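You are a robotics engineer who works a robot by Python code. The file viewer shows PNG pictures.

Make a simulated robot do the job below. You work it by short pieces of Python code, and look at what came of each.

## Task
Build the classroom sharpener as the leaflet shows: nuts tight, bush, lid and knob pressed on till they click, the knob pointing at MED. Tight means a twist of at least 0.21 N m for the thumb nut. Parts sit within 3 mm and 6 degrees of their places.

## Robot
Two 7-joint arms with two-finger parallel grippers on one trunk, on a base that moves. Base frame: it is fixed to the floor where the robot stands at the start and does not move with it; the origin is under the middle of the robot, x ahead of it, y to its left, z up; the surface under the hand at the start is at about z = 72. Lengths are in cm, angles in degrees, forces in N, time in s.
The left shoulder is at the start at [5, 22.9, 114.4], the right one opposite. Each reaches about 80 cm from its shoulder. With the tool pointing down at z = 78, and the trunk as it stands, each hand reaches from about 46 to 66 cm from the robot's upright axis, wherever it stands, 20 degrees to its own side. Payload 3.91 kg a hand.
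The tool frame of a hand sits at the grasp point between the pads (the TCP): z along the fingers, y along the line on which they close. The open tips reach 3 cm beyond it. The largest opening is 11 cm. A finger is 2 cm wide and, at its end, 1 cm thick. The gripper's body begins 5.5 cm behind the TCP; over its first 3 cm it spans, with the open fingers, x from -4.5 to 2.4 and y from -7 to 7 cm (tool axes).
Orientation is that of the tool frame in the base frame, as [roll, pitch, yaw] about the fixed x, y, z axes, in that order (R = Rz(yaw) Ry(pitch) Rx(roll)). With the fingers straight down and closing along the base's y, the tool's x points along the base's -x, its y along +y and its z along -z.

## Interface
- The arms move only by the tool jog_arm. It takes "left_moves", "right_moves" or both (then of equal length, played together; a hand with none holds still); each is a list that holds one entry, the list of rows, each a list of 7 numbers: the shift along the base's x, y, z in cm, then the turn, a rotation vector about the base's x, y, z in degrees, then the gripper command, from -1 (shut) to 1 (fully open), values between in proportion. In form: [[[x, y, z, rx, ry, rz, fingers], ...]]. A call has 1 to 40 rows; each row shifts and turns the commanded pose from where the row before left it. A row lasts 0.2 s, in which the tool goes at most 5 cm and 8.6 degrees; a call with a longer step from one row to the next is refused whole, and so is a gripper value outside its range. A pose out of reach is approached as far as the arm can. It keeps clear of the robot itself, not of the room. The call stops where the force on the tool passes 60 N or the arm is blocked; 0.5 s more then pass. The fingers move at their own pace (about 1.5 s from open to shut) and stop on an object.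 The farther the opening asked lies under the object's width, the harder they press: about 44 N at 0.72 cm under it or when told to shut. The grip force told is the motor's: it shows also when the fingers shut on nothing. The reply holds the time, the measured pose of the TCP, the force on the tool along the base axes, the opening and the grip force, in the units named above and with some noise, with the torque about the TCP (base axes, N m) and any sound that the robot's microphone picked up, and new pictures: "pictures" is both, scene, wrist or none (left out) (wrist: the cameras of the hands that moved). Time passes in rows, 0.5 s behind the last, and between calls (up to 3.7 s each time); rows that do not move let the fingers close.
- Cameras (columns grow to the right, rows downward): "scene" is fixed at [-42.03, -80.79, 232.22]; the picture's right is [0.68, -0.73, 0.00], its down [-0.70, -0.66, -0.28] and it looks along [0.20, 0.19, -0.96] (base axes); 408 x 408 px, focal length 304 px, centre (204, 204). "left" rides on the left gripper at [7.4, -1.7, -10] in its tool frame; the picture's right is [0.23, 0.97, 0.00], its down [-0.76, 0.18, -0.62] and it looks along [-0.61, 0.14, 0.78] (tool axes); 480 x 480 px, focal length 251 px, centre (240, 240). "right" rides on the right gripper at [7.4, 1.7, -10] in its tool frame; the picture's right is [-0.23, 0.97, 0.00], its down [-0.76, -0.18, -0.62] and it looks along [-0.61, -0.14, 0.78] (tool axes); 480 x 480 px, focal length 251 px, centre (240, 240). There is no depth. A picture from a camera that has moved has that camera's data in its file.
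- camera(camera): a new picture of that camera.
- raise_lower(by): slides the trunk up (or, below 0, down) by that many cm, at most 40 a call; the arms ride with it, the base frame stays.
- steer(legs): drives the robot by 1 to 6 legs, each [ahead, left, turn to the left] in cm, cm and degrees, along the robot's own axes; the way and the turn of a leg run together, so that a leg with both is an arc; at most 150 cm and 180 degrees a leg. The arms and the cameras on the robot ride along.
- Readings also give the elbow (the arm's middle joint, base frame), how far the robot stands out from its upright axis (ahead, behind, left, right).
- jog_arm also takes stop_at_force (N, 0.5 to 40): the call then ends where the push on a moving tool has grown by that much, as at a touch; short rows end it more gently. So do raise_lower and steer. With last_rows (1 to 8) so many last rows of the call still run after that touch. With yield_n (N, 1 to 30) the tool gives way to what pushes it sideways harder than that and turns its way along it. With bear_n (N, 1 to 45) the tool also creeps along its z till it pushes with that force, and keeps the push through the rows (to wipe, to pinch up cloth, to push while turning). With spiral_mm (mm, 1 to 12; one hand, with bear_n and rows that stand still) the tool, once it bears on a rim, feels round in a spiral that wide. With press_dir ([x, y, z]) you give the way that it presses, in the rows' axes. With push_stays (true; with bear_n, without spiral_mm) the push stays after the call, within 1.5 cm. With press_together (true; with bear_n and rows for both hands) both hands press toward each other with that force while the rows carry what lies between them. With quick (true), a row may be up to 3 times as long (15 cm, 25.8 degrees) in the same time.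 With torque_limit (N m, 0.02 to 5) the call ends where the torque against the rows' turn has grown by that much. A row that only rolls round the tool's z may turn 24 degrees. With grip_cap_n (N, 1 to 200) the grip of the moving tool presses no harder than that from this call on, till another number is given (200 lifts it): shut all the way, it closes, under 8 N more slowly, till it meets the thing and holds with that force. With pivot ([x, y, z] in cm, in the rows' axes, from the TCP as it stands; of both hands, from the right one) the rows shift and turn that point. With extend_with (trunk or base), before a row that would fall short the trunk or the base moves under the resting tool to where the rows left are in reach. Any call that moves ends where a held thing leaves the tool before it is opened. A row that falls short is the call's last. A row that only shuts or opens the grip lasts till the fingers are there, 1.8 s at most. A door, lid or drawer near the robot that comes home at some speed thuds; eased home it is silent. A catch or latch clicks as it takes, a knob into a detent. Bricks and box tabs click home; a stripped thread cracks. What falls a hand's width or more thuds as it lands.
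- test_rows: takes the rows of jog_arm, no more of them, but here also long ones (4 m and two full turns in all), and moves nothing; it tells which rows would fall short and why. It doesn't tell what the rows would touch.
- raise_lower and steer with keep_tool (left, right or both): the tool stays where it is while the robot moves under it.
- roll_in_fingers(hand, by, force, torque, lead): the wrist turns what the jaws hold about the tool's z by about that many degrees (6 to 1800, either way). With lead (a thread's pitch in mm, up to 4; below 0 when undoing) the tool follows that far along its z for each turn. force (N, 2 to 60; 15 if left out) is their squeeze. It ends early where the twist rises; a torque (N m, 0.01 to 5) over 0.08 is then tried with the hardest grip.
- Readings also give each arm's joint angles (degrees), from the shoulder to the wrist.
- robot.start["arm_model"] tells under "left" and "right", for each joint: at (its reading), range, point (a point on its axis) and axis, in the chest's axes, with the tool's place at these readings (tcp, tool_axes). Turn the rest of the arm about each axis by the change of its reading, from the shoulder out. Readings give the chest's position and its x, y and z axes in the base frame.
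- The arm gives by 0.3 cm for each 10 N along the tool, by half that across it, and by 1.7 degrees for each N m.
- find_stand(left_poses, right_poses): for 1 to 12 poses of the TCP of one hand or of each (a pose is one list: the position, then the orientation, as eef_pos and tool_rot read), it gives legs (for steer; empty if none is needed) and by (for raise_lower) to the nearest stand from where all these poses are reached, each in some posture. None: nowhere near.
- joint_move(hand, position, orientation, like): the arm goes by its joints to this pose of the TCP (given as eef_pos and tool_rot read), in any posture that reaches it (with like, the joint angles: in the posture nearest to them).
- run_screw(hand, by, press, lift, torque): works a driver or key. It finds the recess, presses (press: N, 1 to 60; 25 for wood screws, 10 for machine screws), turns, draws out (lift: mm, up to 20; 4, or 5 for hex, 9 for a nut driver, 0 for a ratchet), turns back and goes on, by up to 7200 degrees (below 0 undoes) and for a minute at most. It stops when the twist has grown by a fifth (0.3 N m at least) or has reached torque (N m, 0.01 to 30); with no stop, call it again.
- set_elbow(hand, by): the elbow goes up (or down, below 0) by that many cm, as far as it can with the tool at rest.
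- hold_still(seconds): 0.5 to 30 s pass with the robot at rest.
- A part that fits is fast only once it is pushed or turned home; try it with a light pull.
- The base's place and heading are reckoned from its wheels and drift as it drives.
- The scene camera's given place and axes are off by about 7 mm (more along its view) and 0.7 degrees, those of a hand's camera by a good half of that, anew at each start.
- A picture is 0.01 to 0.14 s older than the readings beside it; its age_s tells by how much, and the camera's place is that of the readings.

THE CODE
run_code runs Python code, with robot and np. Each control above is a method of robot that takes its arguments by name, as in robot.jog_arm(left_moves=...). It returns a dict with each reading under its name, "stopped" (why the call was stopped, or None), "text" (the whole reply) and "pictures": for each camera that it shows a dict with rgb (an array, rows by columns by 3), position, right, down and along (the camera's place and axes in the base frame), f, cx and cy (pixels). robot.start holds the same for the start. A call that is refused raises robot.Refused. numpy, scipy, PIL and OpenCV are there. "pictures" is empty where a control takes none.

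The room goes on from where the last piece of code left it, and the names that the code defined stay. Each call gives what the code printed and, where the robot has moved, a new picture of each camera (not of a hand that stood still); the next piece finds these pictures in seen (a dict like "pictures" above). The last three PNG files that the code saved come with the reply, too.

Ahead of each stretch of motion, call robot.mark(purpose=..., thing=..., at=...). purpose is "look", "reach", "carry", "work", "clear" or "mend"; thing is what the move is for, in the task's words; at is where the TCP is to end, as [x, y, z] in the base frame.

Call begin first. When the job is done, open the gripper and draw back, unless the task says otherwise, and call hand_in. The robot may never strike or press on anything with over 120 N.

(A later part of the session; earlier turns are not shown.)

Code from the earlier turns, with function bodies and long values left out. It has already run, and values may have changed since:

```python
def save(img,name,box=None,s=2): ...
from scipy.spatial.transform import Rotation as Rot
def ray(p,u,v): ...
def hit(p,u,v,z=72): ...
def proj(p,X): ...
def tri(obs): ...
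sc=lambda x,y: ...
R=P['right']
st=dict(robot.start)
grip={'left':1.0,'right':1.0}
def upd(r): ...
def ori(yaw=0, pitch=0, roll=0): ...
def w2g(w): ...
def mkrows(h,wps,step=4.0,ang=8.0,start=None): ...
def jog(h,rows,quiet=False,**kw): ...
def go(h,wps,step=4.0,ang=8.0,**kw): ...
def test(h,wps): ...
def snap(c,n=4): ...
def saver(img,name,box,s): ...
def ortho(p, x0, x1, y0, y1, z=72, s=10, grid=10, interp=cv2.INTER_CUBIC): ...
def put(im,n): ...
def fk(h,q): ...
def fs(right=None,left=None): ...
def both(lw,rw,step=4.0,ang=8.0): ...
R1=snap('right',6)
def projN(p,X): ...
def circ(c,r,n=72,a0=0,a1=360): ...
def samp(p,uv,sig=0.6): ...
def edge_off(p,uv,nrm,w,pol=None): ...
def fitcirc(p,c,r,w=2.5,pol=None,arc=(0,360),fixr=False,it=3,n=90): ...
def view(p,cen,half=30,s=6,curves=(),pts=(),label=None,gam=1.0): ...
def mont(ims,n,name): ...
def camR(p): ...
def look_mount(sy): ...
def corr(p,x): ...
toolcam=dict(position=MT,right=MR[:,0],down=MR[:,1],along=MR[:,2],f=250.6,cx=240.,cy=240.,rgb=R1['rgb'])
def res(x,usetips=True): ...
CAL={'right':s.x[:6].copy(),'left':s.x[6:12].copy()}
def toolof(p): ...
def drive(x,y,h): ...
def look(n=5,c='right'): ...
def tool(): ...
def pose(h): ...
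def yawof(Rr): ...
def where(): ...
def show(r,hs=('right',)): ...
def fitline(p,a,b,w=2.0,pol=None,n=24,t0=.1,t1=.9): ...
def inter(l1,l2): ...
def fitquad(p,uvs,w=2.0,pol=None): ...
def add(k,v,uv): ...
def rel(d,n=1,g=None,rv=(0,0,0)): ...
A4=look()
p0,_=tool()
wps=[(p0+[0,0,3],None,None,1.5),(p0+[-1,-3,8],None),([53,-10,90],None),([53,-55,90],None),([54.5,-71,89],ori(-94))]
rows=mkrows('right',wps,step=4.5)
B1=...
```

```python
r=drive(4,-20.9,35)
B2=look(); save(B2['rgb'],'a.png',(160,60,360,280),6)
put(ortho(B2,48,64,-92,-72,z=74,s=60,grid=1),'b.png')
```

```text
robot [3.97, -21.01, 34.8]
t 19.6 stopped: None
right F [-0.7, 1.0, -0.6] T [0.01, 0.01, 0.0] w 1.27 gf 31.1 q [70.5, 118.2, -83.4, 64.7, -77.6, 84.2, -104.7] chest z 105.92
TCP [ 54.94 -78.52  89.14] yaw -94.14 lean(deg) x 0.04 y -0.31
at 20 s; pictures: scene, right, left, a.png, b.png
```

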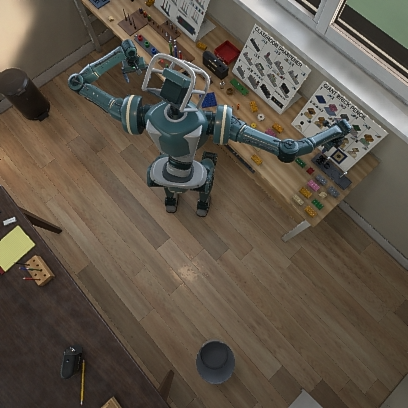

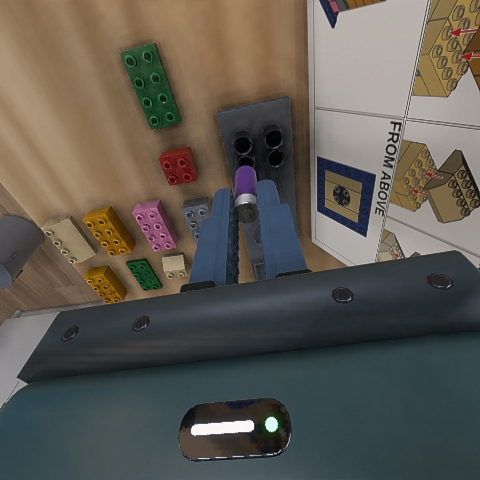

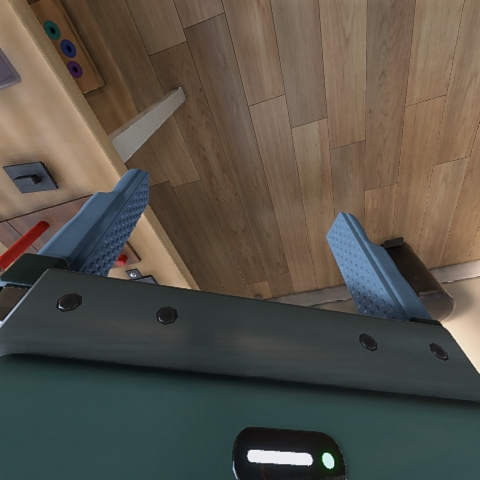

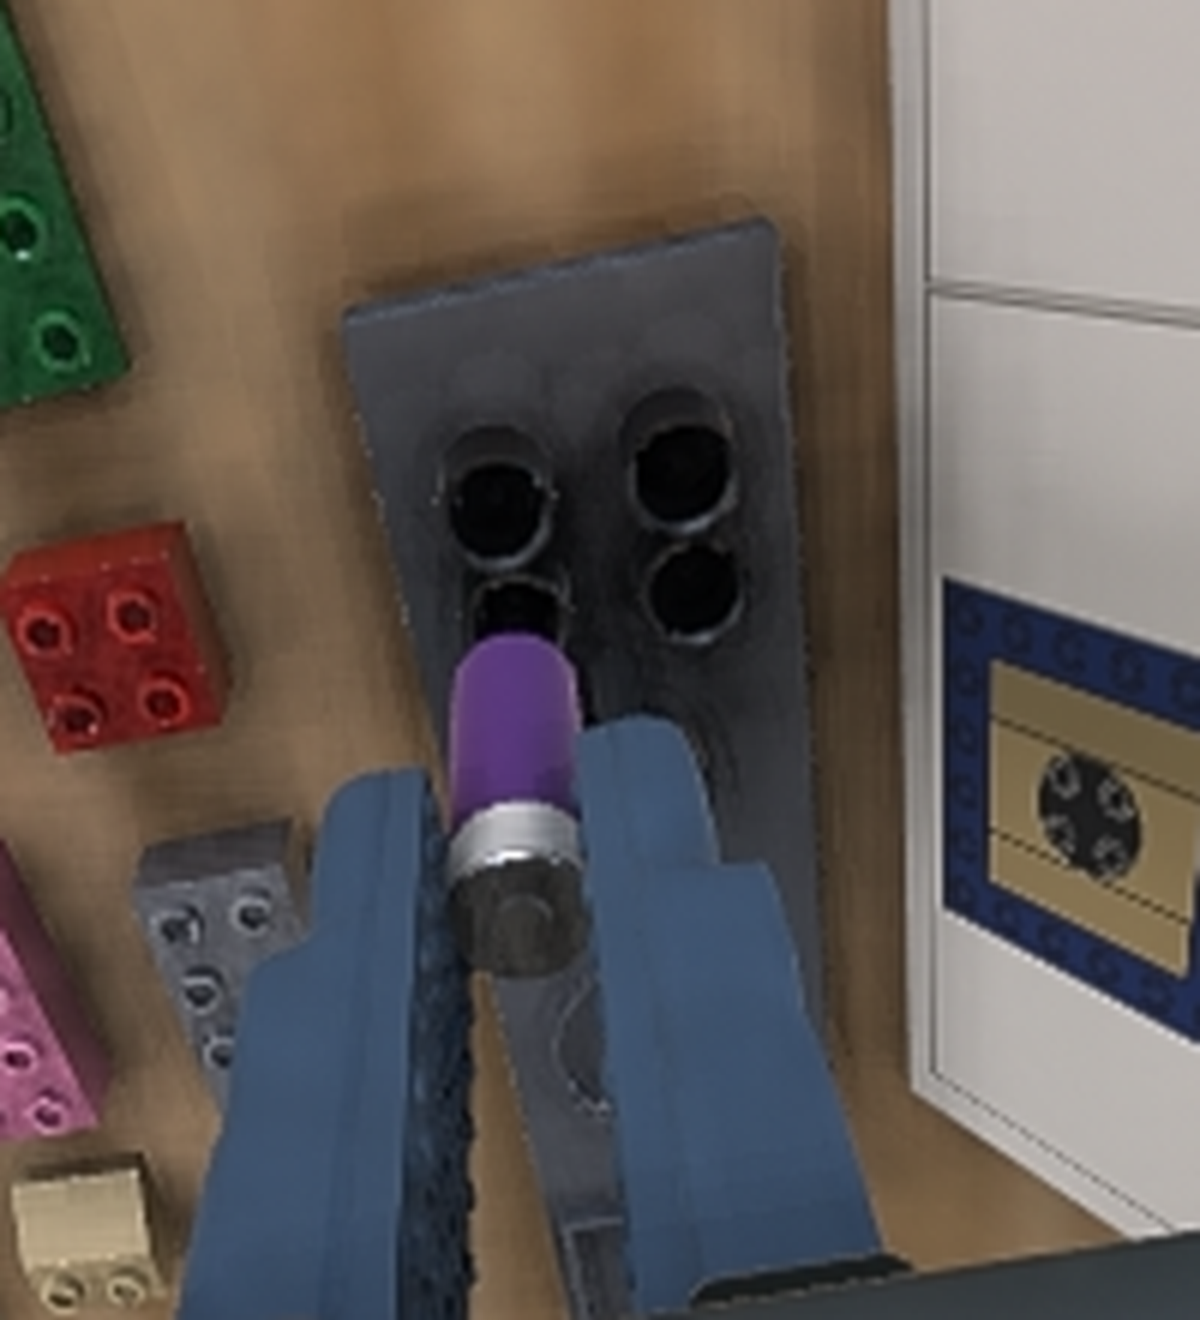

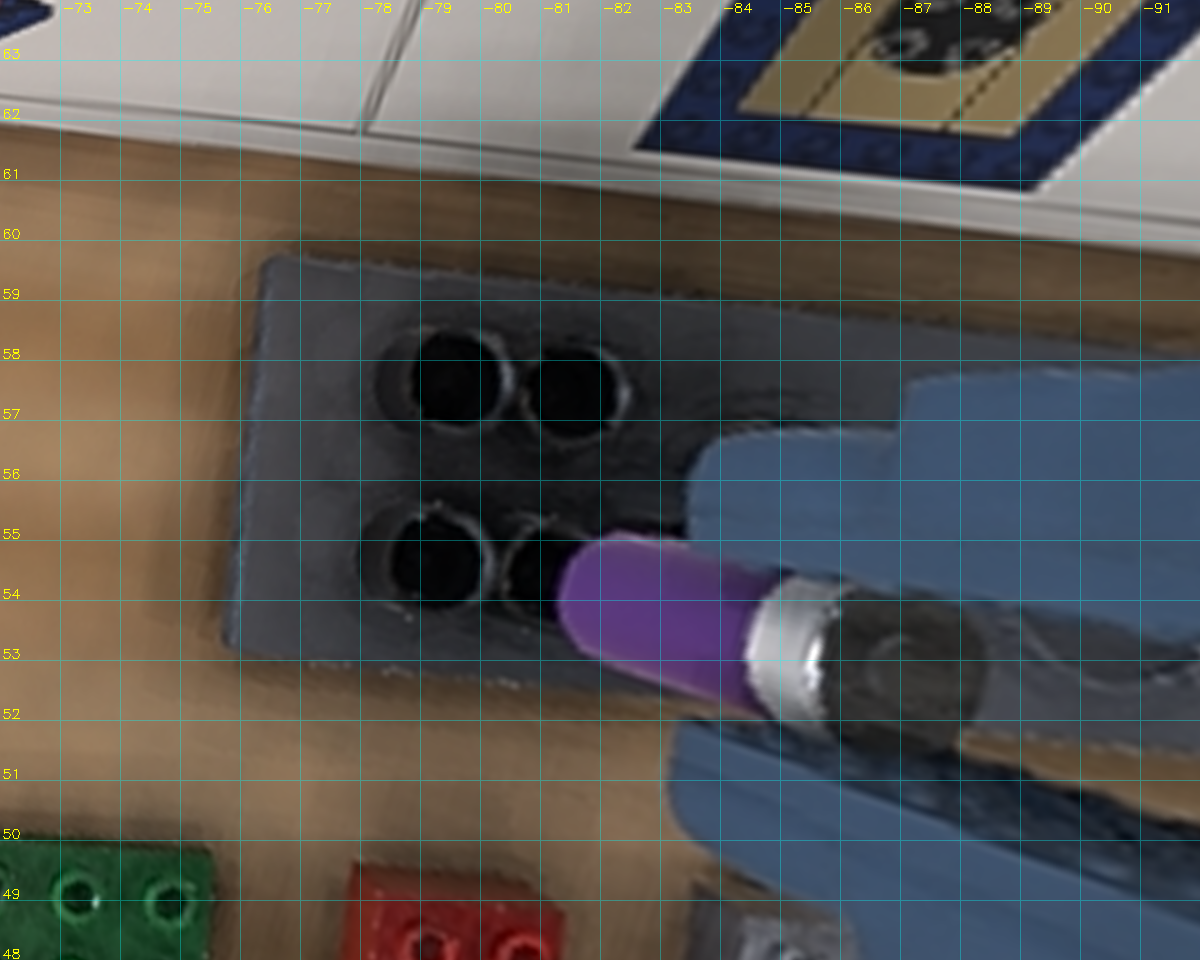

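```python
def tcam(p):
    q=corr(dict(toolcam,rgb=p['rgb']),CAL['right']); return q
def hitplane(p,u,v,ax,val):
    o,d=ray(p,u,v); return o+d*(val-o[ax])/d[ax]
T=tcam(R1)
for uv in [(1103,522),(1230,665),(1345,812),(1099,622),(1170,735),(1235,830)]: print('R finger',hitplane(T,uv[0]/3.2,uv[1]/3.2,1,5.505))
for uv in [(487,655),(410,790),(325,970),(529,735),(485,850),(445,950)]: print('L finger',hitplane(T,uv[0]/3.2,uv[1]/3.2,1,-5.505))
T=tcam(B2)
for uv in [(577,735),(680,728),(720,865),(765,865),(900,1250),(425,770),(335,790),(305,945),(255,970),(180,1310)]: print('near face',hitplane(T,160+uv[0]/6,60+uv[1]/6,0,1.0))
print('cell top',hitplane(T,160+520/6,60+915/6,1,0.0),'bottom edge',hitplane(T,160+512/6,60+632/6,1,0.0))
ims=[];SK=[]
for uv in [(497,510),(683,472),(691,592)]:
    c,r_,e=fitcirc(B2,hit(B2,160+uv[0]/6,60+uv[1]/6,74),.78,w=1.5,pol=[1,1,1]);print(c,r_,e);SK.append(c)
    ims.append(view(B2,c,20,10,[circ(c,r_,30),circ(c-[0,0,1.2],.97,30)],gam=.5))
mont(ims+[view(B2,(258,232),20,10,gam=.6)],4,'a.png')
put(view(B2,(258,150),(50,65),9,gam=.5),'b.png')
put(view(R,(65,262),(55,40),12,gam=.7),'c.png')
```

```text
R finger [1.05 5.5  2.83]
R finger [ 1.11  5.5  -1.79]
R finger [ 0.96  5.5  -4.27]
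R finger [-0.87  5.5   2.89]
R finger [-1.    5.5  -0.39]
R finger [-0.97  5.5  -2.5 ]
L finger [ 1.   -5.5   2.86]
L finger [ 1.07 -5.5  -1.11]
L finger [ 0.9  -5.5  -4.18]
L finger [-0.9  -5.5   2.89]
L finger [-0.94 -5.5  -0.35]
L finger [-0.92 -5.5  -2.46]
near face [1.   0.75 2.87]
near face [1.   1.68 2.57]
near face [1.   1.73 0.12]
near face [ 1.    2.06 -0.01]
near face [ 1.    2.18 -4.19]
near face [ 1.   -0.71  2.81]
near face [ 1.   -1.58  2.79]
near face [ 1.   -1.63  0.15]
near face [ 1.   -2.02 -0.08]
near face [ 1.   -2.05 -3.74]
cell top [0.2  0.   1.26] bottom edge [-0.03  0.    8.27]
[ 54.59 -79.27  74.  ] 0.7648525199169828 0.0893590735858778
[ 57.65 -79.6   74.  ] 0.7586019971510959 0.07812085413500411
[ 57.44 -81.55  74.  ] 0.7412455438472023 0.0818460385580192
at 20 s; pictures: a.png, b.png, c.png
```

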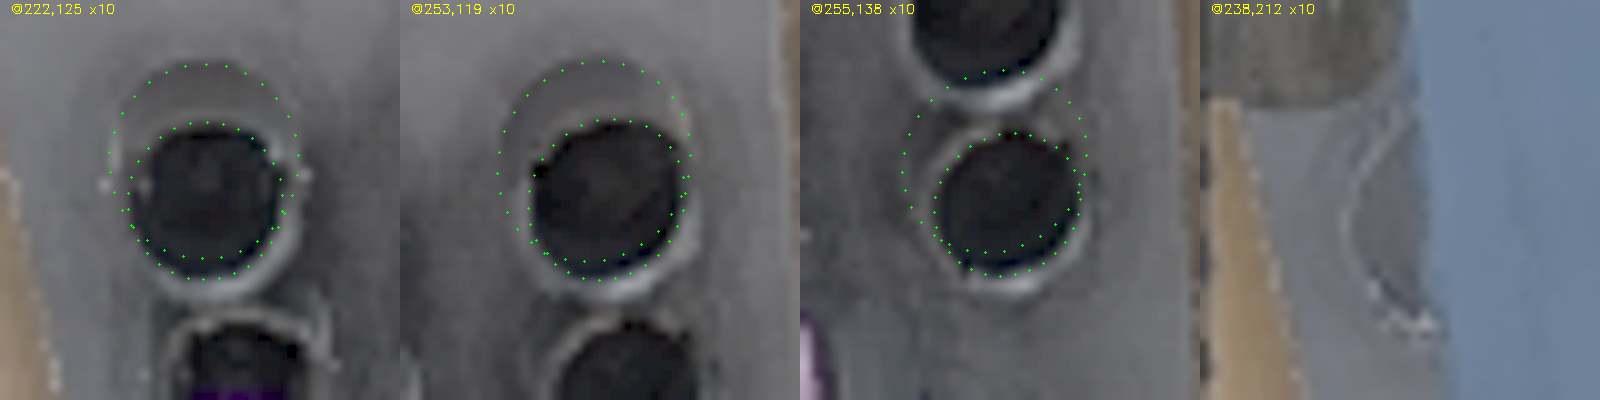

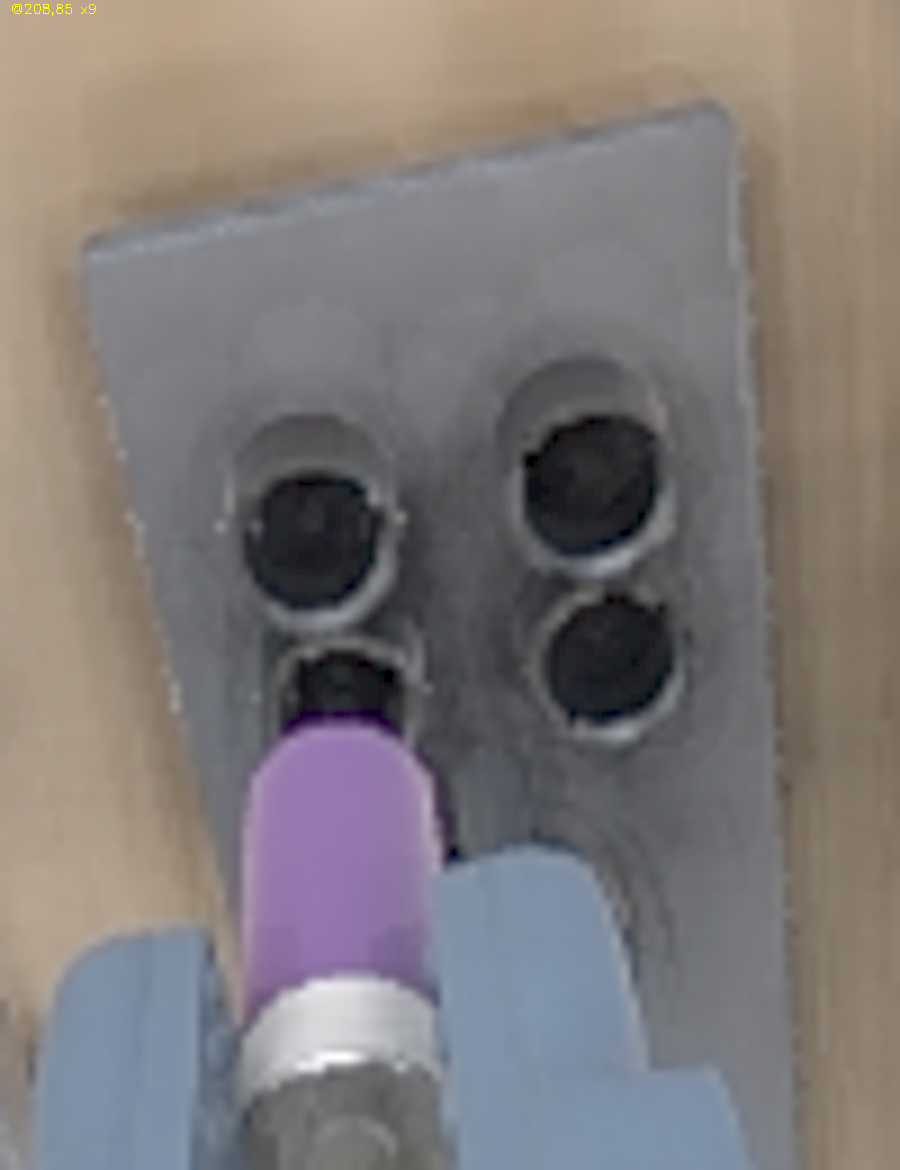

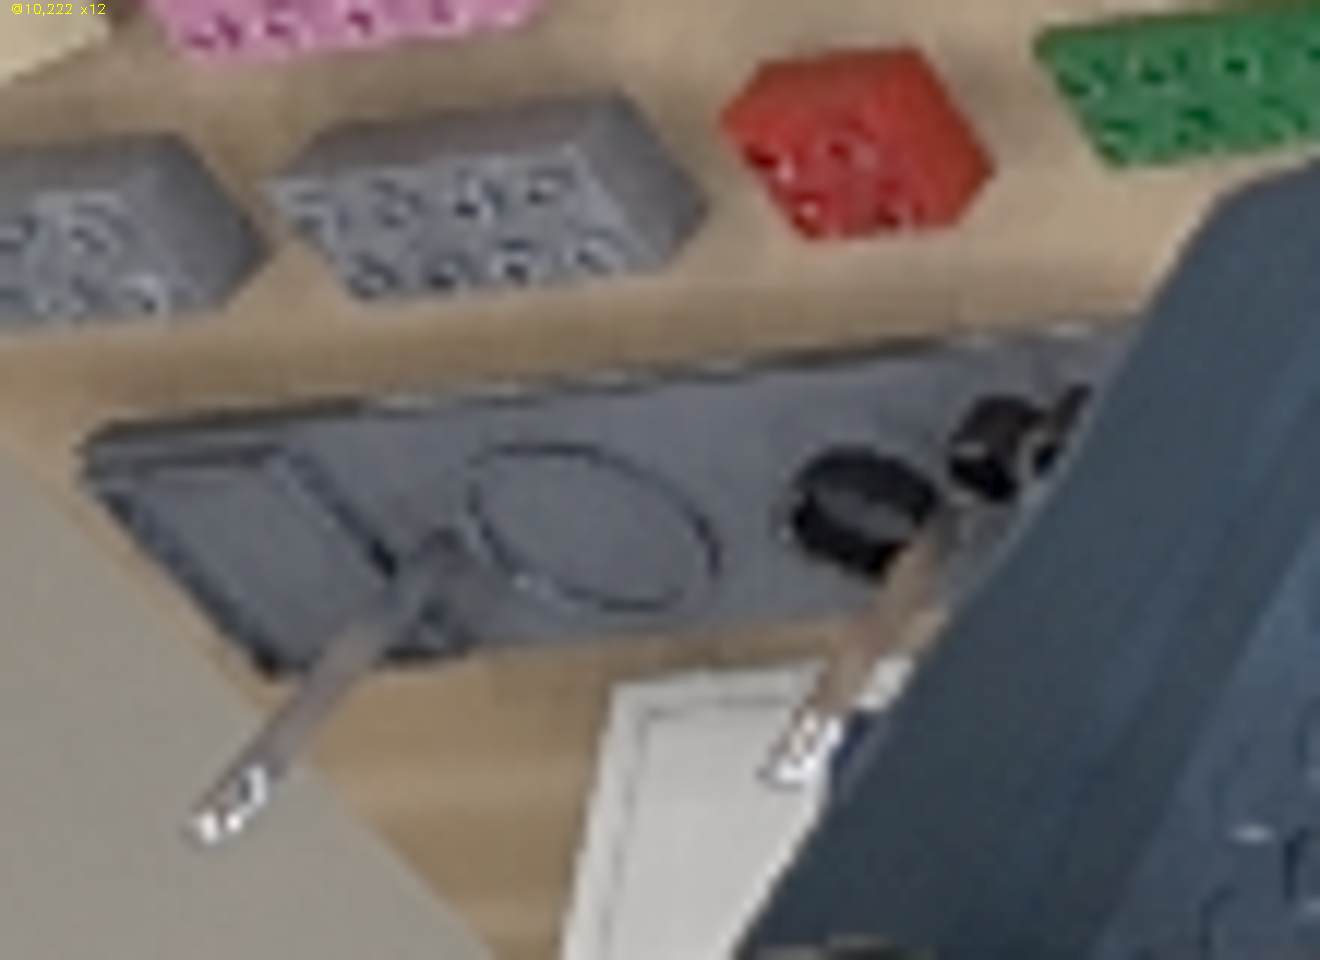

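```python
R0c=corr(R,CAL['right'])
f_=lambda x,y:(10+x/12,222+y/12)
def height(p,xy,uv):
    o,d=ray(p,*uv); t=((np.array(xy[:2])-o[:2])@d[:2])/(d[:2]@d[:2]); return o+d*t
ringc=hit(R0c,*f_(592,527),72.9); print('ring',ringc)
s2=hit(R0c,*f_(447,543),72.7);s1=hit(R0c,*f_(945,510),72.7);print('studs',s1,s2,height(R0c,s1,f_(785,778)),height(R0c,s2,f_(203,832)))
print('motor top',hit(R0c,*f_(850,525),73.9),'socket top',hit(R0c,*f_(990,465),73.9),'corners',hit(R0c,*f_(85,462),72.7),hit(R0c,*f_(268,672),72.7))
print(fitcirc(B2,[54.8,-91.6,72.9],2.3,w=3,arc=(120,230),fixr=True))
print(hit(B2,238+140/10,212+220/10,72.9),hit(B2,238+225/10,212+325/10,72.9),hit(B2,160+568/6,60+1222/6,73))
# bricks as a scale: green 2x4 studs
for p in (B1,B2):
    g=[fitcirc(p,[x,y,73.4],.32,w=1.5,pol=[0,1,0])[0] for x,y in [(48.9,-70.1),(47.3,-70.0),(48.5,-74.85),(46.95,-74.7)]]
    print(np.array(g),np.linalg.norm(g[0]-g[2]),np.linalg.norm(g[1]-g[3]))
```

```text
ring [ 55.17 -90.92  72.9 ]
studs [ 56.6  -83.48  72.7 ] [ 55.02 -94.52  72.7 ] [ 56.84 -83.3   79.99] [ 55.04 -94.51  80.66]
motor top [ 55.63 -84.44  73.9 ] socket top [ 54.77 -80.59  73.9 ] corners [  51.22 -100.29   72.7 ] [  57.6  -101.22   72.7 ]
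(array([ 54.79, -91.7 ,  72.9 ]), 2.3, 0.26330150763682536)
[ 52.37 -90.99  72.9 ] [ 53.   -93.06  72.9 ] [ 51.32 -96.23  73.  ]
[[ 49.14 -70.04  73.4 ]
 [ 47.3  -70.08  73.4 ]
 [ 48.75 -74.72  73.4 ]
 [ 47.   -74.73  73.4 ]] 4.6931524311670705 4.6598437434999065
[[ 49.11 -70.2   73.4 ]
 [ 47.19 -70.02  73.4 ]
 [ 48.74 -74.94  73.4 ]
 [ 46.88 -74.74  73.4 ]] 4.7549675909950935 4.732782475510097
at 20 s; pictures: none, as the robot has not moved
```

```python
r=go('right',[([57.44,-81.55,85.3],ori(-106))],step=2)
B3=look(8)
ims=[]
for c0 in SK+[np.array([54.38,-81.22,74])]:
    c,r_,e=fitcirc(B3,c0,.76,w=2,pol=[1,1,1]);print(c,r_,e)
    ims.append(view(B3,c,20,9,[circ(c,r_,30),circ(c-[0,0,1.2],.97,30)],gam=.5))
mont(ims,4,'a.png'); put(view(B3,(235,180),(70,85),7,gam=.6),'b.png')
```

```text
t 20.7 stopped: None
right F [0.2, 0.3, 0.6] T [0.0, -0.02, -0.01] w 1.27 gf 30.6 q [72.1, 108.2, -91.3, 46.7, -73.5, 80.4, -102.1] chest z 105.93
TCP [ 57.37 -81.64  84.91] yaw -106.04 lean(deg) x 0.20 y -0.17
[ 54.44 -79.29  74.  ] 0.7559891579653581 0.0858423046771427
[ 57.5  -79.58  74.  ] 0.7819570849068211 0.14215960100884245
[ 57.31 -81.52  74.  ] 0.7728630297841211 0.17293341779194474
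[ 54.25 -81.2   74.  ] 0.7690653822641745 0.07809487539794147
at 21 s; pictures: scene, right, a.png, b.png
```

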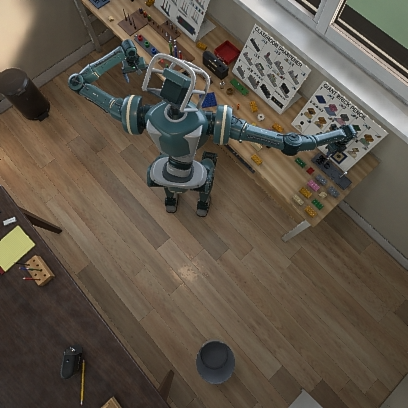

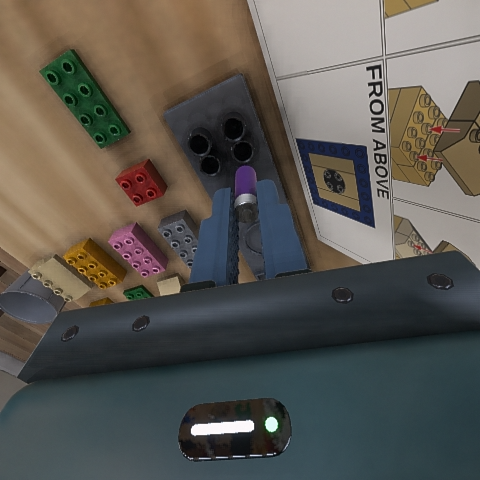

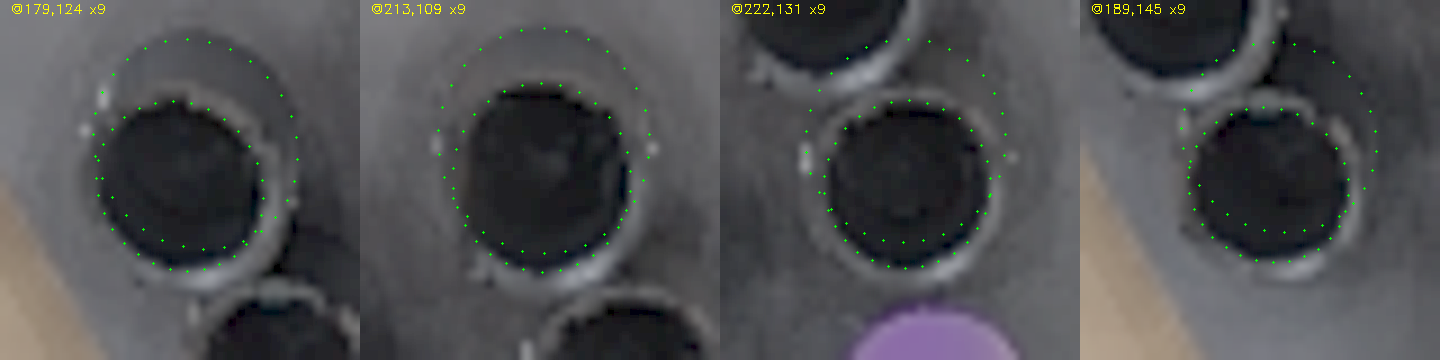

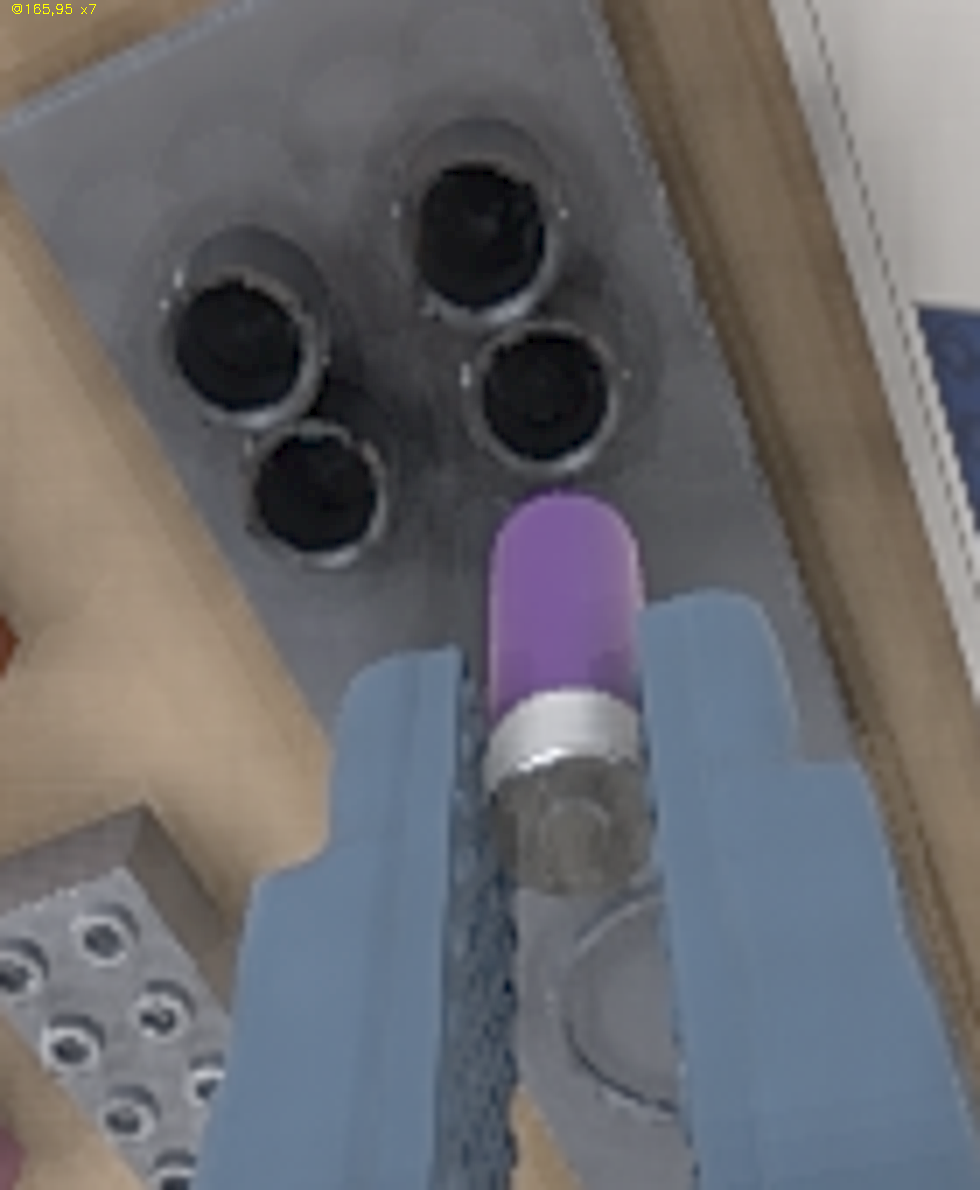

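```python
T=tcam(B3)
ims=[]
for zb in (6.3,6.5,6.7):
    c,r_,e=fitcirc(T,[0,0,zb],.7,w=2.5,arc=(-80,80),pol=[-1,0.6,-1]);print('bottom',c,r_,e)
ims.append(view(T,c,25,8,[circ(c,r_,30)]))
for zt in (1.3,1.5,1.7):
    c,r_,e=fitcirc(T,[0.05,0,zt],.7,w=2,pol=[1,1,1]);print('top',c,r_,e)
ims.append(view(T,c,25,8,[circ(c,r_,30)]))
stud=np.array([55.6,-83.05,72.8])
ims.append(view(B3,(235,180),50,4,[circ(stud,.3,12),circ(stud+[0,0,7.8],.3,12),circ([55.4,-85.25,74],1.25,30)],gam=.6))
mont(ims,3,'a.png')
print(st['right_eef_pos'],fk('right',st['right_joint angles'])[0][2]+st['chest position'][2])
```

```text
bottom [0.02 0.   6.3 ] 0.7196880497289264 0.12151046417442717
bottom [-0.07 -0.01  6.5 ] 0.7306433262669524 0.124024023128389
bottom [-0.16 -0.03  6.7 ] 0.7392102876154503 0.12010441442031466
top [ 0.   -0.04  1.3 ] 0.7448150663443603 0.29426675246470985
top [-0.   -0.04  1.5 ] 0.6607333107181574 0.2225276209922058
top [-0.13 -0.05  1.7 ] 0.6697129115893682 0.26649111099701805
[57.44, -81.6, 85.12] 84.9800830870687
at 21 s; pictures: a.png
```

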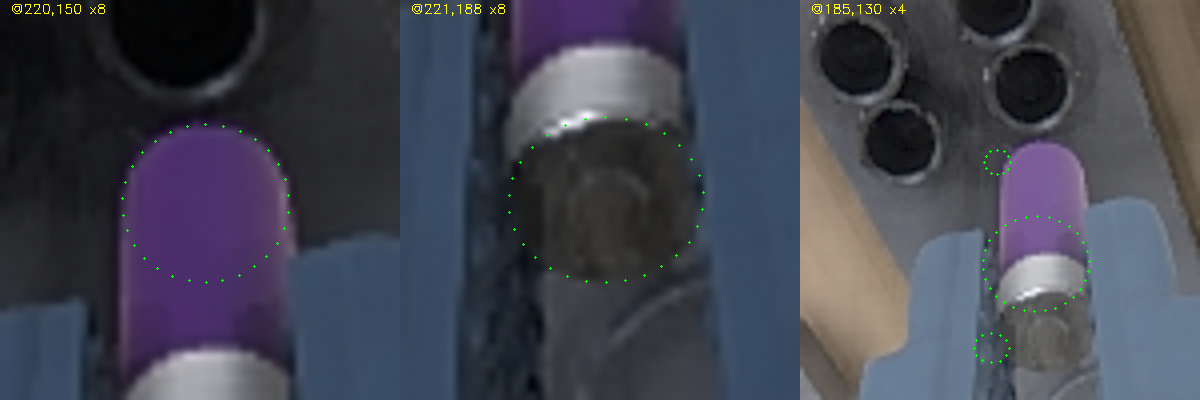

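```python
r=jog('right',rel([-0.06,0.15,-3.2],2)+rel([0,0,-0.9],2))
B4=look(8)
def held(p,c):
    t,Q=toolof(p); return t+Q.apply(c)
ims=[]
for c0 in [[54.44,-79.29,74],[57.5,-79.58,74],[54.25,-81.2,74]]:
    c,r_,e=fitcirc(B4,c0,.76,w=2,pol=[1,1,1]);print(c,r_,e)
hb=held(B4,[-.02,-.02,6.4]);print('bottom',hb,st['right_eef_pos'])
put(view(B4,(235,170),(60,55),9,[circ([hb[0],hb[1],74],.76,40)],gam=.6),'a.png')
```

```text
t 21.8 stopped: None
right F [-0.3, -0.9, -0.3] T [0.01, -0.02, 0.03] w 1.27 gf 30.9 q [74.4, 106.6, -101.8, 46.7, -68.0, 73.8, -102.8] chest z 105.92
TCP [ 57.34 -81.32  81.  ] yaw -105.97 lean(deg) x 0.20 y -0.20
[ 54.46 -79.29  74.  ] 0.7775752164306964 0.0763048125305454
[ 57.54 -79.6   74.  ] 0.7961168890961914 0.1917432032630528
[ 54.27 -81.25  74.  ] 0.7719156712127028 0.18605327077563652
bottom [ 57.34 -81.36  74.6 ] [57.29, -81.47, 81.02]
at 22 s; pictures: scene, right, a.png
```

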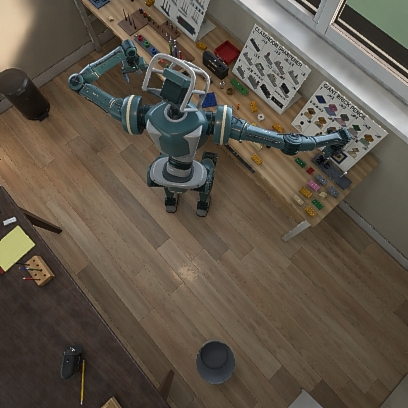

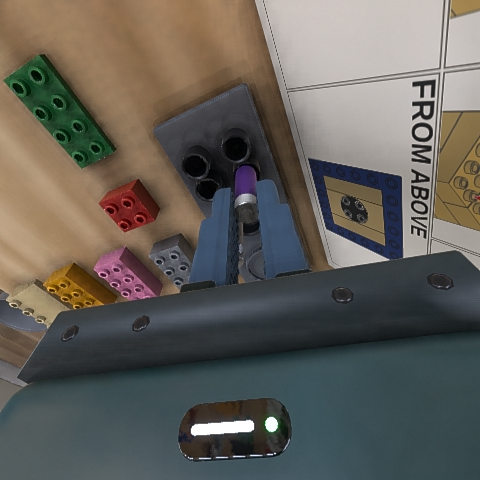

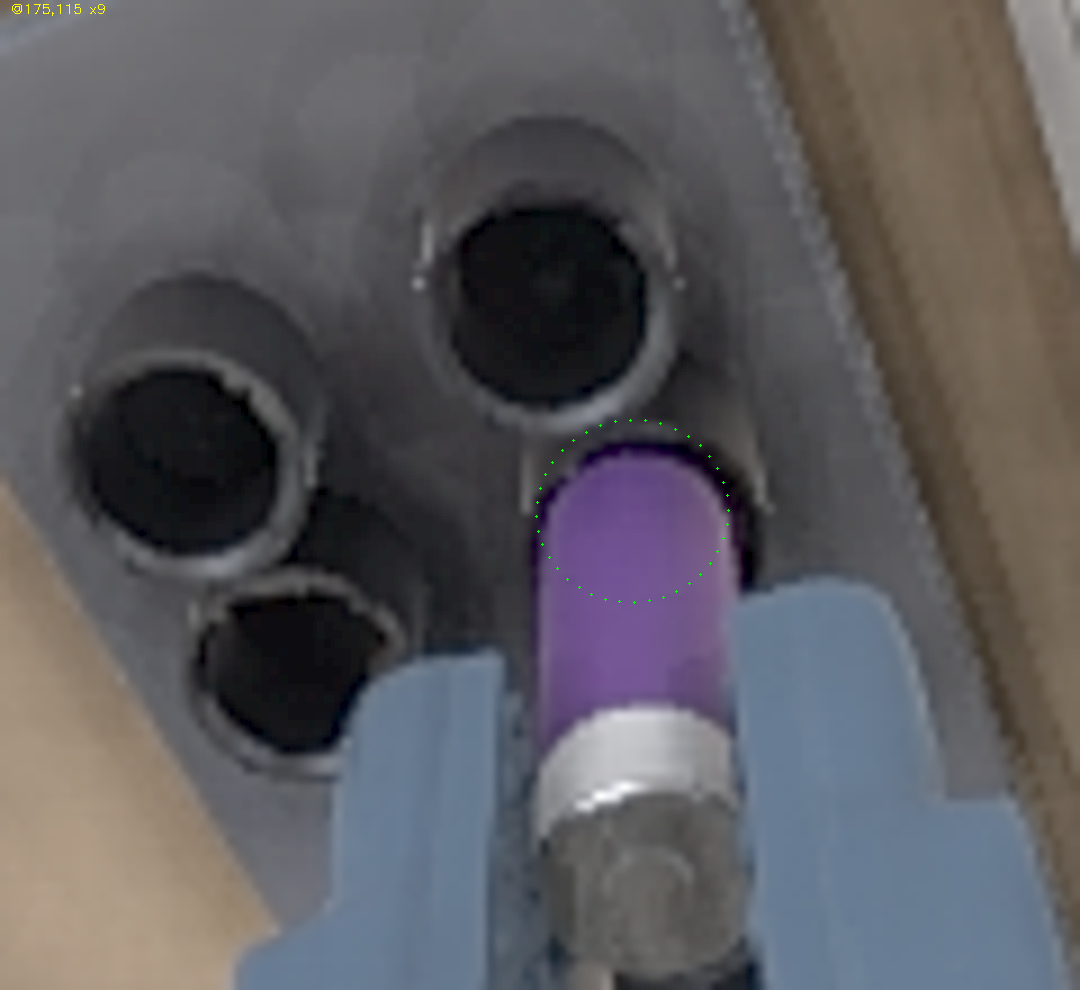

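```python
robot.mark(purpose='work',thing='cell (battery)',at=[57.34,-81.55,79.2])
r=jog('right',rel([0,-0.19,-0.15],1)+rel([0,0,-2.1],9),stop_at_force=4)
B5=look(8)
for c0 in [[54.44,-79.29,74],[57.5,-79.58,74]]:
    c,r_,e=fitcirc(B5,c0,.76,w=2,pol=[1,1,1]);print(c,r_,e)
hb=held(B5,[-.02,-.02,6.4]);print('bottom',hb,st['right_eef_pos'])
put(view(B5,(235,180),(60,55),9,gam=.6),'a.png')
```

```text
t 24.2 stopped: stopped in row 9 (right hand): the force on the tool changed by as much as was asked; the commanded pose now lies on the row's line, as far along as the tool got
right F [1.8, 1.7, -0.1] T [0.08, -0.07, 0.02] w 1.27 gf 31.1 q [75.8, 104.5, -107.0, 43.4, -64.1, 72.3, -105.2] chest z 105.92
  > stopped in row 9 (right hand): the force on the tool changed by as much as was asked; the commanded pose now lies on the row's line, as far along as the tool got
TCP [ 57.42 -81.59  79.44] yaw -105.79 lean(deg) x -0.01 y 0.42
[ 54.44 -79.41  74.  ] 0.7874330455658665 0.13943620984316038
[ 57.51 -79.73  74.  ] 0.7947618519696078 0.17863823883121313
bottom [ 57.39 -81.56  73.04] [57.38, -81.52, 79.45]
at 24 s; pictures: scene, right, a.png
```

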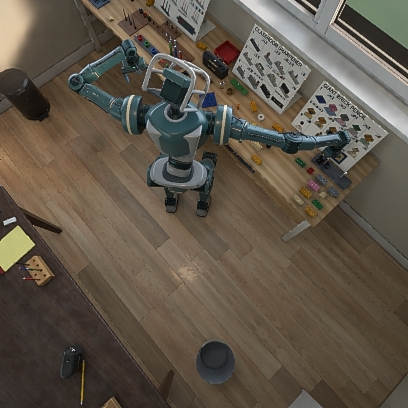

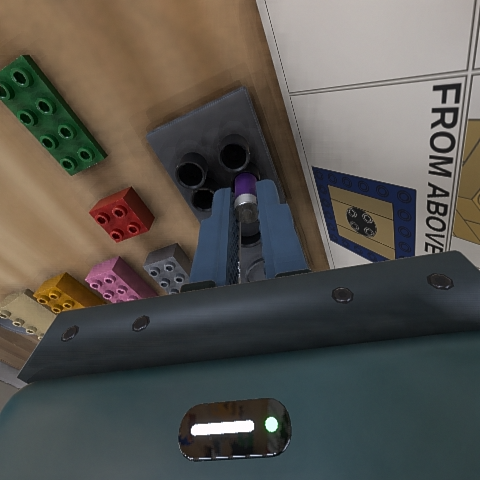

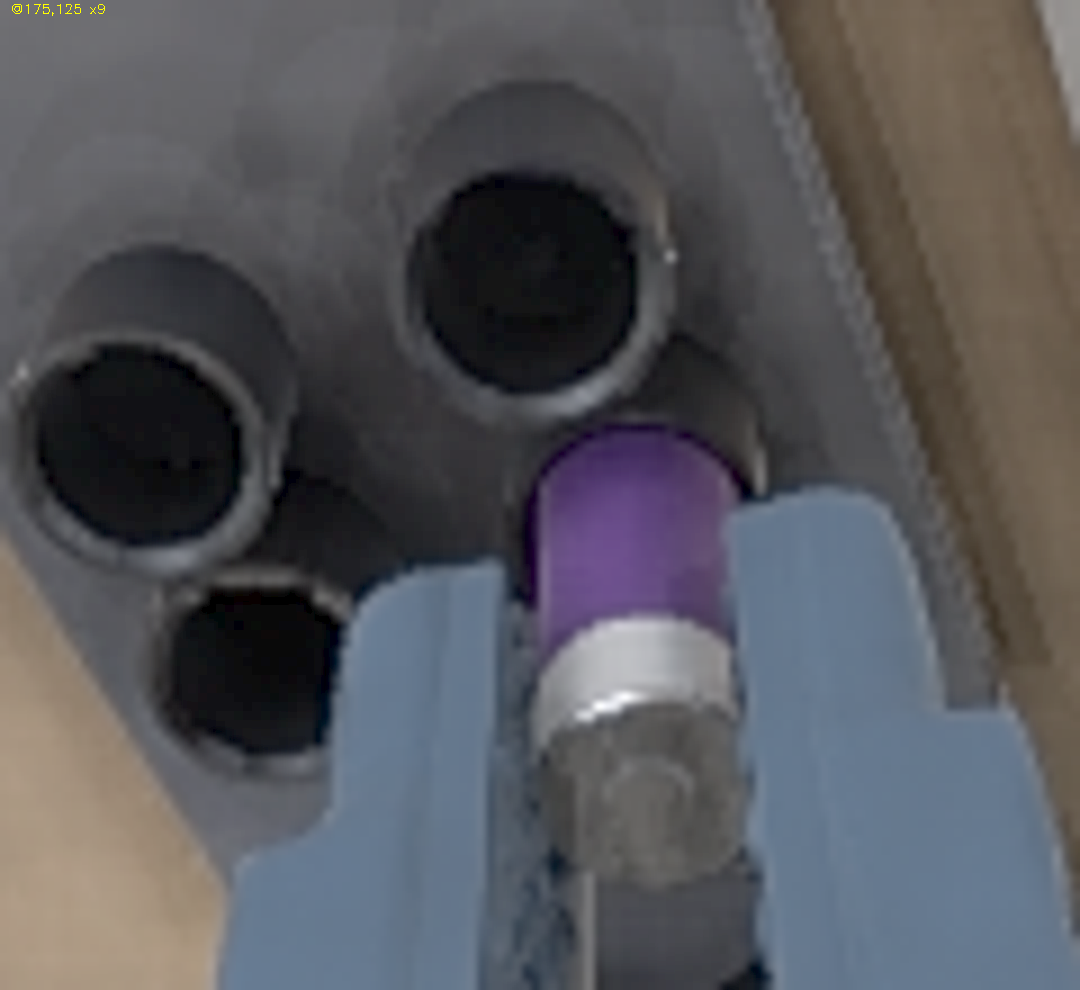

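```python
def leave(w,up=3.5):
    return rel([0,0,0],1,g=w2g(w))+rel([0,0,up],2,g=w2g(w))
def chain(rows,wps,step=4.6,ang=8.0):
    p,Q=tool()
    for r_ in rows: p=p+r_[:3]; Q=Rot.from_rotvec(r_[3:6],degrees=True)*Q
    g0=grip['right']
    if rows: grip['right']=rows[-1][6]
    out=rows+mkrows('right',wps,step,ang,start=(p,Q)); grip['right']=g0
    return out
def run(rows,**kw):
    t=robot.test_rows(right_moves=[rows])['text']
    if 'every row' not in t: print('NOT RUN:',t); return None
    return jog('right',rows,**kw)
robot.mark(purpose='clear',thing='cell (battery)',at=[57.4,-81.5,83.5])
r=jog('right',leave(1.95,4.2))
B6=look(8)
put(view(B6,(235,180),(75,70),7,gam=.6),'a.png')
```

```text
t 25.5 stopped: None
right F [0.2, -0.2, -0.3] T [0.01, 0.0, 0.02] w 1.97 gf 0.2 q [71.0, 107.6, -93.9, 46.6, -70.8, 78.1, -102.6] chest z 105.92
TCP [ 57.41 -81.64  83.83] yaw -105.83 lean(deg) x -0.09 y -0.32
at 26 s; pictures: scene, right, a.png
```

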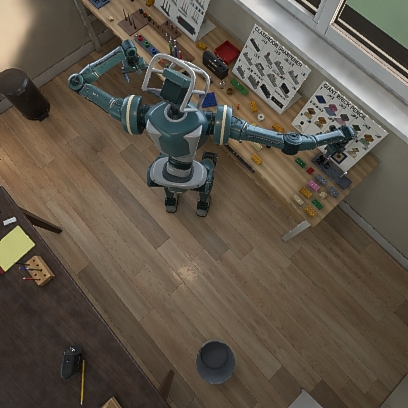

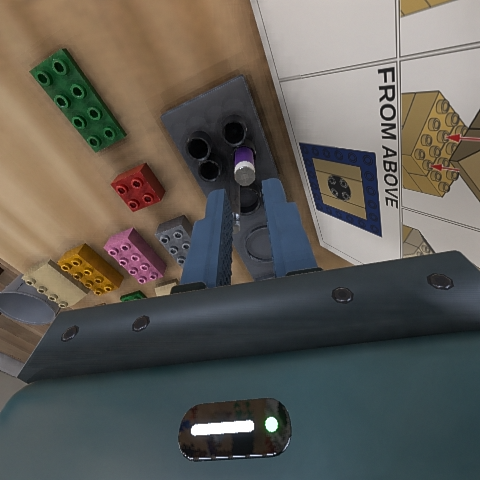

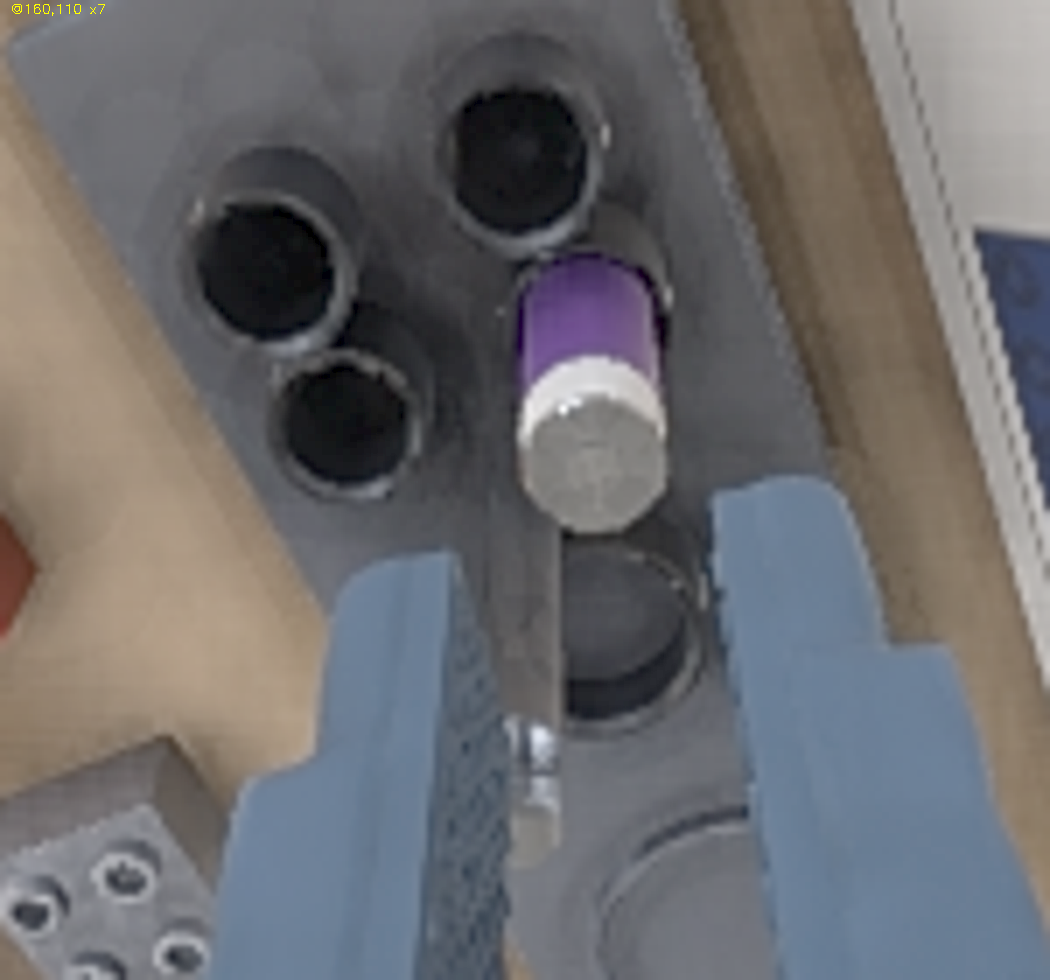

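```python
print(fitcirc(B6,[57.35,-81.55,77.95],.7,w=3))
robot.mark(purpose='reach',thing='cell (battery)',at=[54.76,11.0,78.7])
r=run(chain([],[([54,-68,86],ori(-100),w2g(3.4)),([53,-5,86],ori(-90)),([54.5,8,84],None,None,3.5),([54.76,11.0,82.3],None,None,1.8)]))
A5=look(6)
ims=[]
for b in [[54.76,11,77.2],[54.36,7.05,77.2]]:
    c,r_,e=fitcirc(A5,b,.7,w=3);print(c,r_,e);ims.append(view(A5,c,25,7,[circ(c,r_,30)]))
mont(ims,2,'a.png')
```

```text
(array([ 57.41, -81.52,  77.95]), np.float64(0.6954699905553028), 0.12613002363910691)
t 30.9 stopped: None
right F [0.3, -0.2, 0.1] T [-0.01, 0.02, 0.01] w 3.38 gf 0.1 q [80.6, -0.8, -76.9, 39.8, -106.1, 91.2, -15.8] chest z 105.85
TCP [54.89 10.81 82.25] yaw -90.04 lean(deg) x -0.02 y -0.06
[54.84 10.85 77.2 ] 0.7037311287590606 0.36101321399085373
[54.67  6.97 77.2 ] 0.9082262647652313 0.4684894949189332
at 31 s; pictures: scene, right, a.png
```

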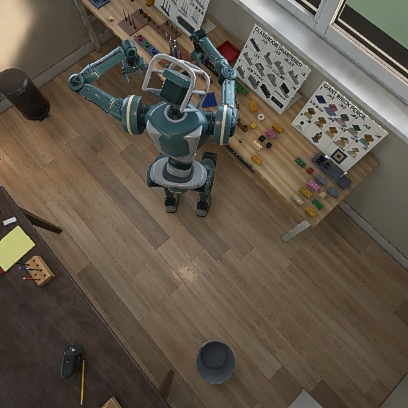

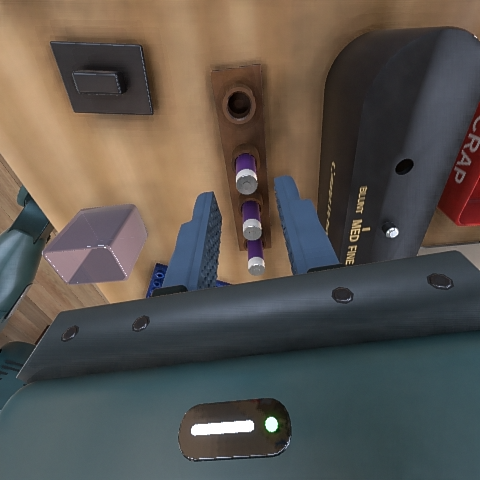

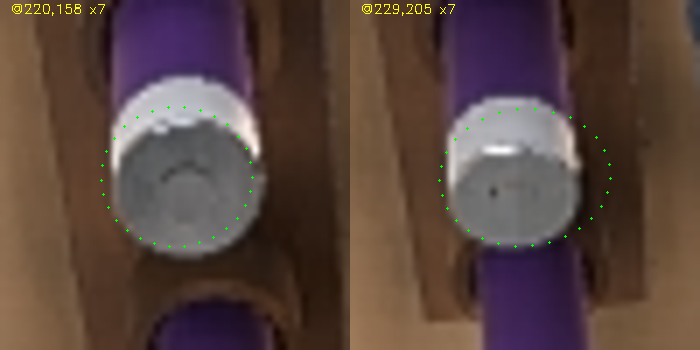

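```python
def findcirc(p,c,r,rng=.4,pol=None,arc=(0,360),fixr=False,stp=.05):
    c=np.array(c,float);best=(-1,c)
    for dx in np.arange(-rng,rng+.01,stp):
        for dy in np.arange(-rng,rng+.01,stp):
            cc=c+[dx,dy,0]; a=samp(p,projN(p,circ(cc,r+.06,40,*arc)))-samp(p,projN(p,circ(cc,r-.06,40,*arc)))
            g=np.linalg.norm(a,axis=1) if pol is None else np.maximum(a@np.array(pol,float),0)
            s_=np.sqrt(g).mean()
            if s_>best[0]: best=(s_,cc)
    return fitcirc(p,best[1],r,w=1.4,pol=pol,arc=arc,fixr=fixr)
c,r_,e=findcirc(A5,[54.76,11,77.2],.7);print(c,r_,e);print(findcirc(A5,[54.36,7.05,77.2],.7))
d=c-toolof(A5)[0];print(d)
if np.linalg.norm(d[:2])<.35:
    r=jog('right',rel([d[0],d[1],78.7-82.25],3)+rel([0,0,0],1,g=w2g(0.7)))
    if 1.15<st['right_gripper_width']<1.45:
        robot.mark(purpose='carry',thing='cell (battery)',at=[54.27,-81.25,79.4])
        r=run(chain(rel([0,0,3],2),[([53.8,7,86],None),([53,-5,87.5],None),([53,-65,87.5],ori(-87)),([54.1,-78.5,86],None,None,3.6),([54.27,-81.22,84.6],ori(-86),None,1.5)]))
        B7=look(8); put(view(B7,(255,170),(75,70),7,gam=.6),'a.png')
```

```text
[54.92 10.72 77.2 ] 0.7036071392053418 0.0927288743316014
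(array([54.6 ,  7.38, 77.2 ]), np.float64(0.6810810552207772), 0.07510846077872635)
[ 0.03 -0.09 -5.05]
t 32.8 stopped: None
right F [0.0, -0.2, 0.5] T [-0.03, -0.03, 0.01] w 1.29 gf 30.6 q [77.5, -1.7, -78.3, 37.5, -107.1, 87.4, -16.8] chest z 105.85
TCP [54.75 10.88 78.57] yaw -90.15 lean(deg) x 0.03 y 0.04
t 38.8 stopped: None
right F [0.4, -0.6, 0.3] T [-0.02, 0.02, 0.0] w 1.29 gf 30.3 q [72.3, 115.2, -93.9, 57.2, -72.5, 77.4, -119.5] chest z 106.1
TCP [ 54.38 -81.17  84.55] yaw -85.84 lean(deg) x 0.18 y 0.12
at 39 s; pictures: scene, right, a.png
```

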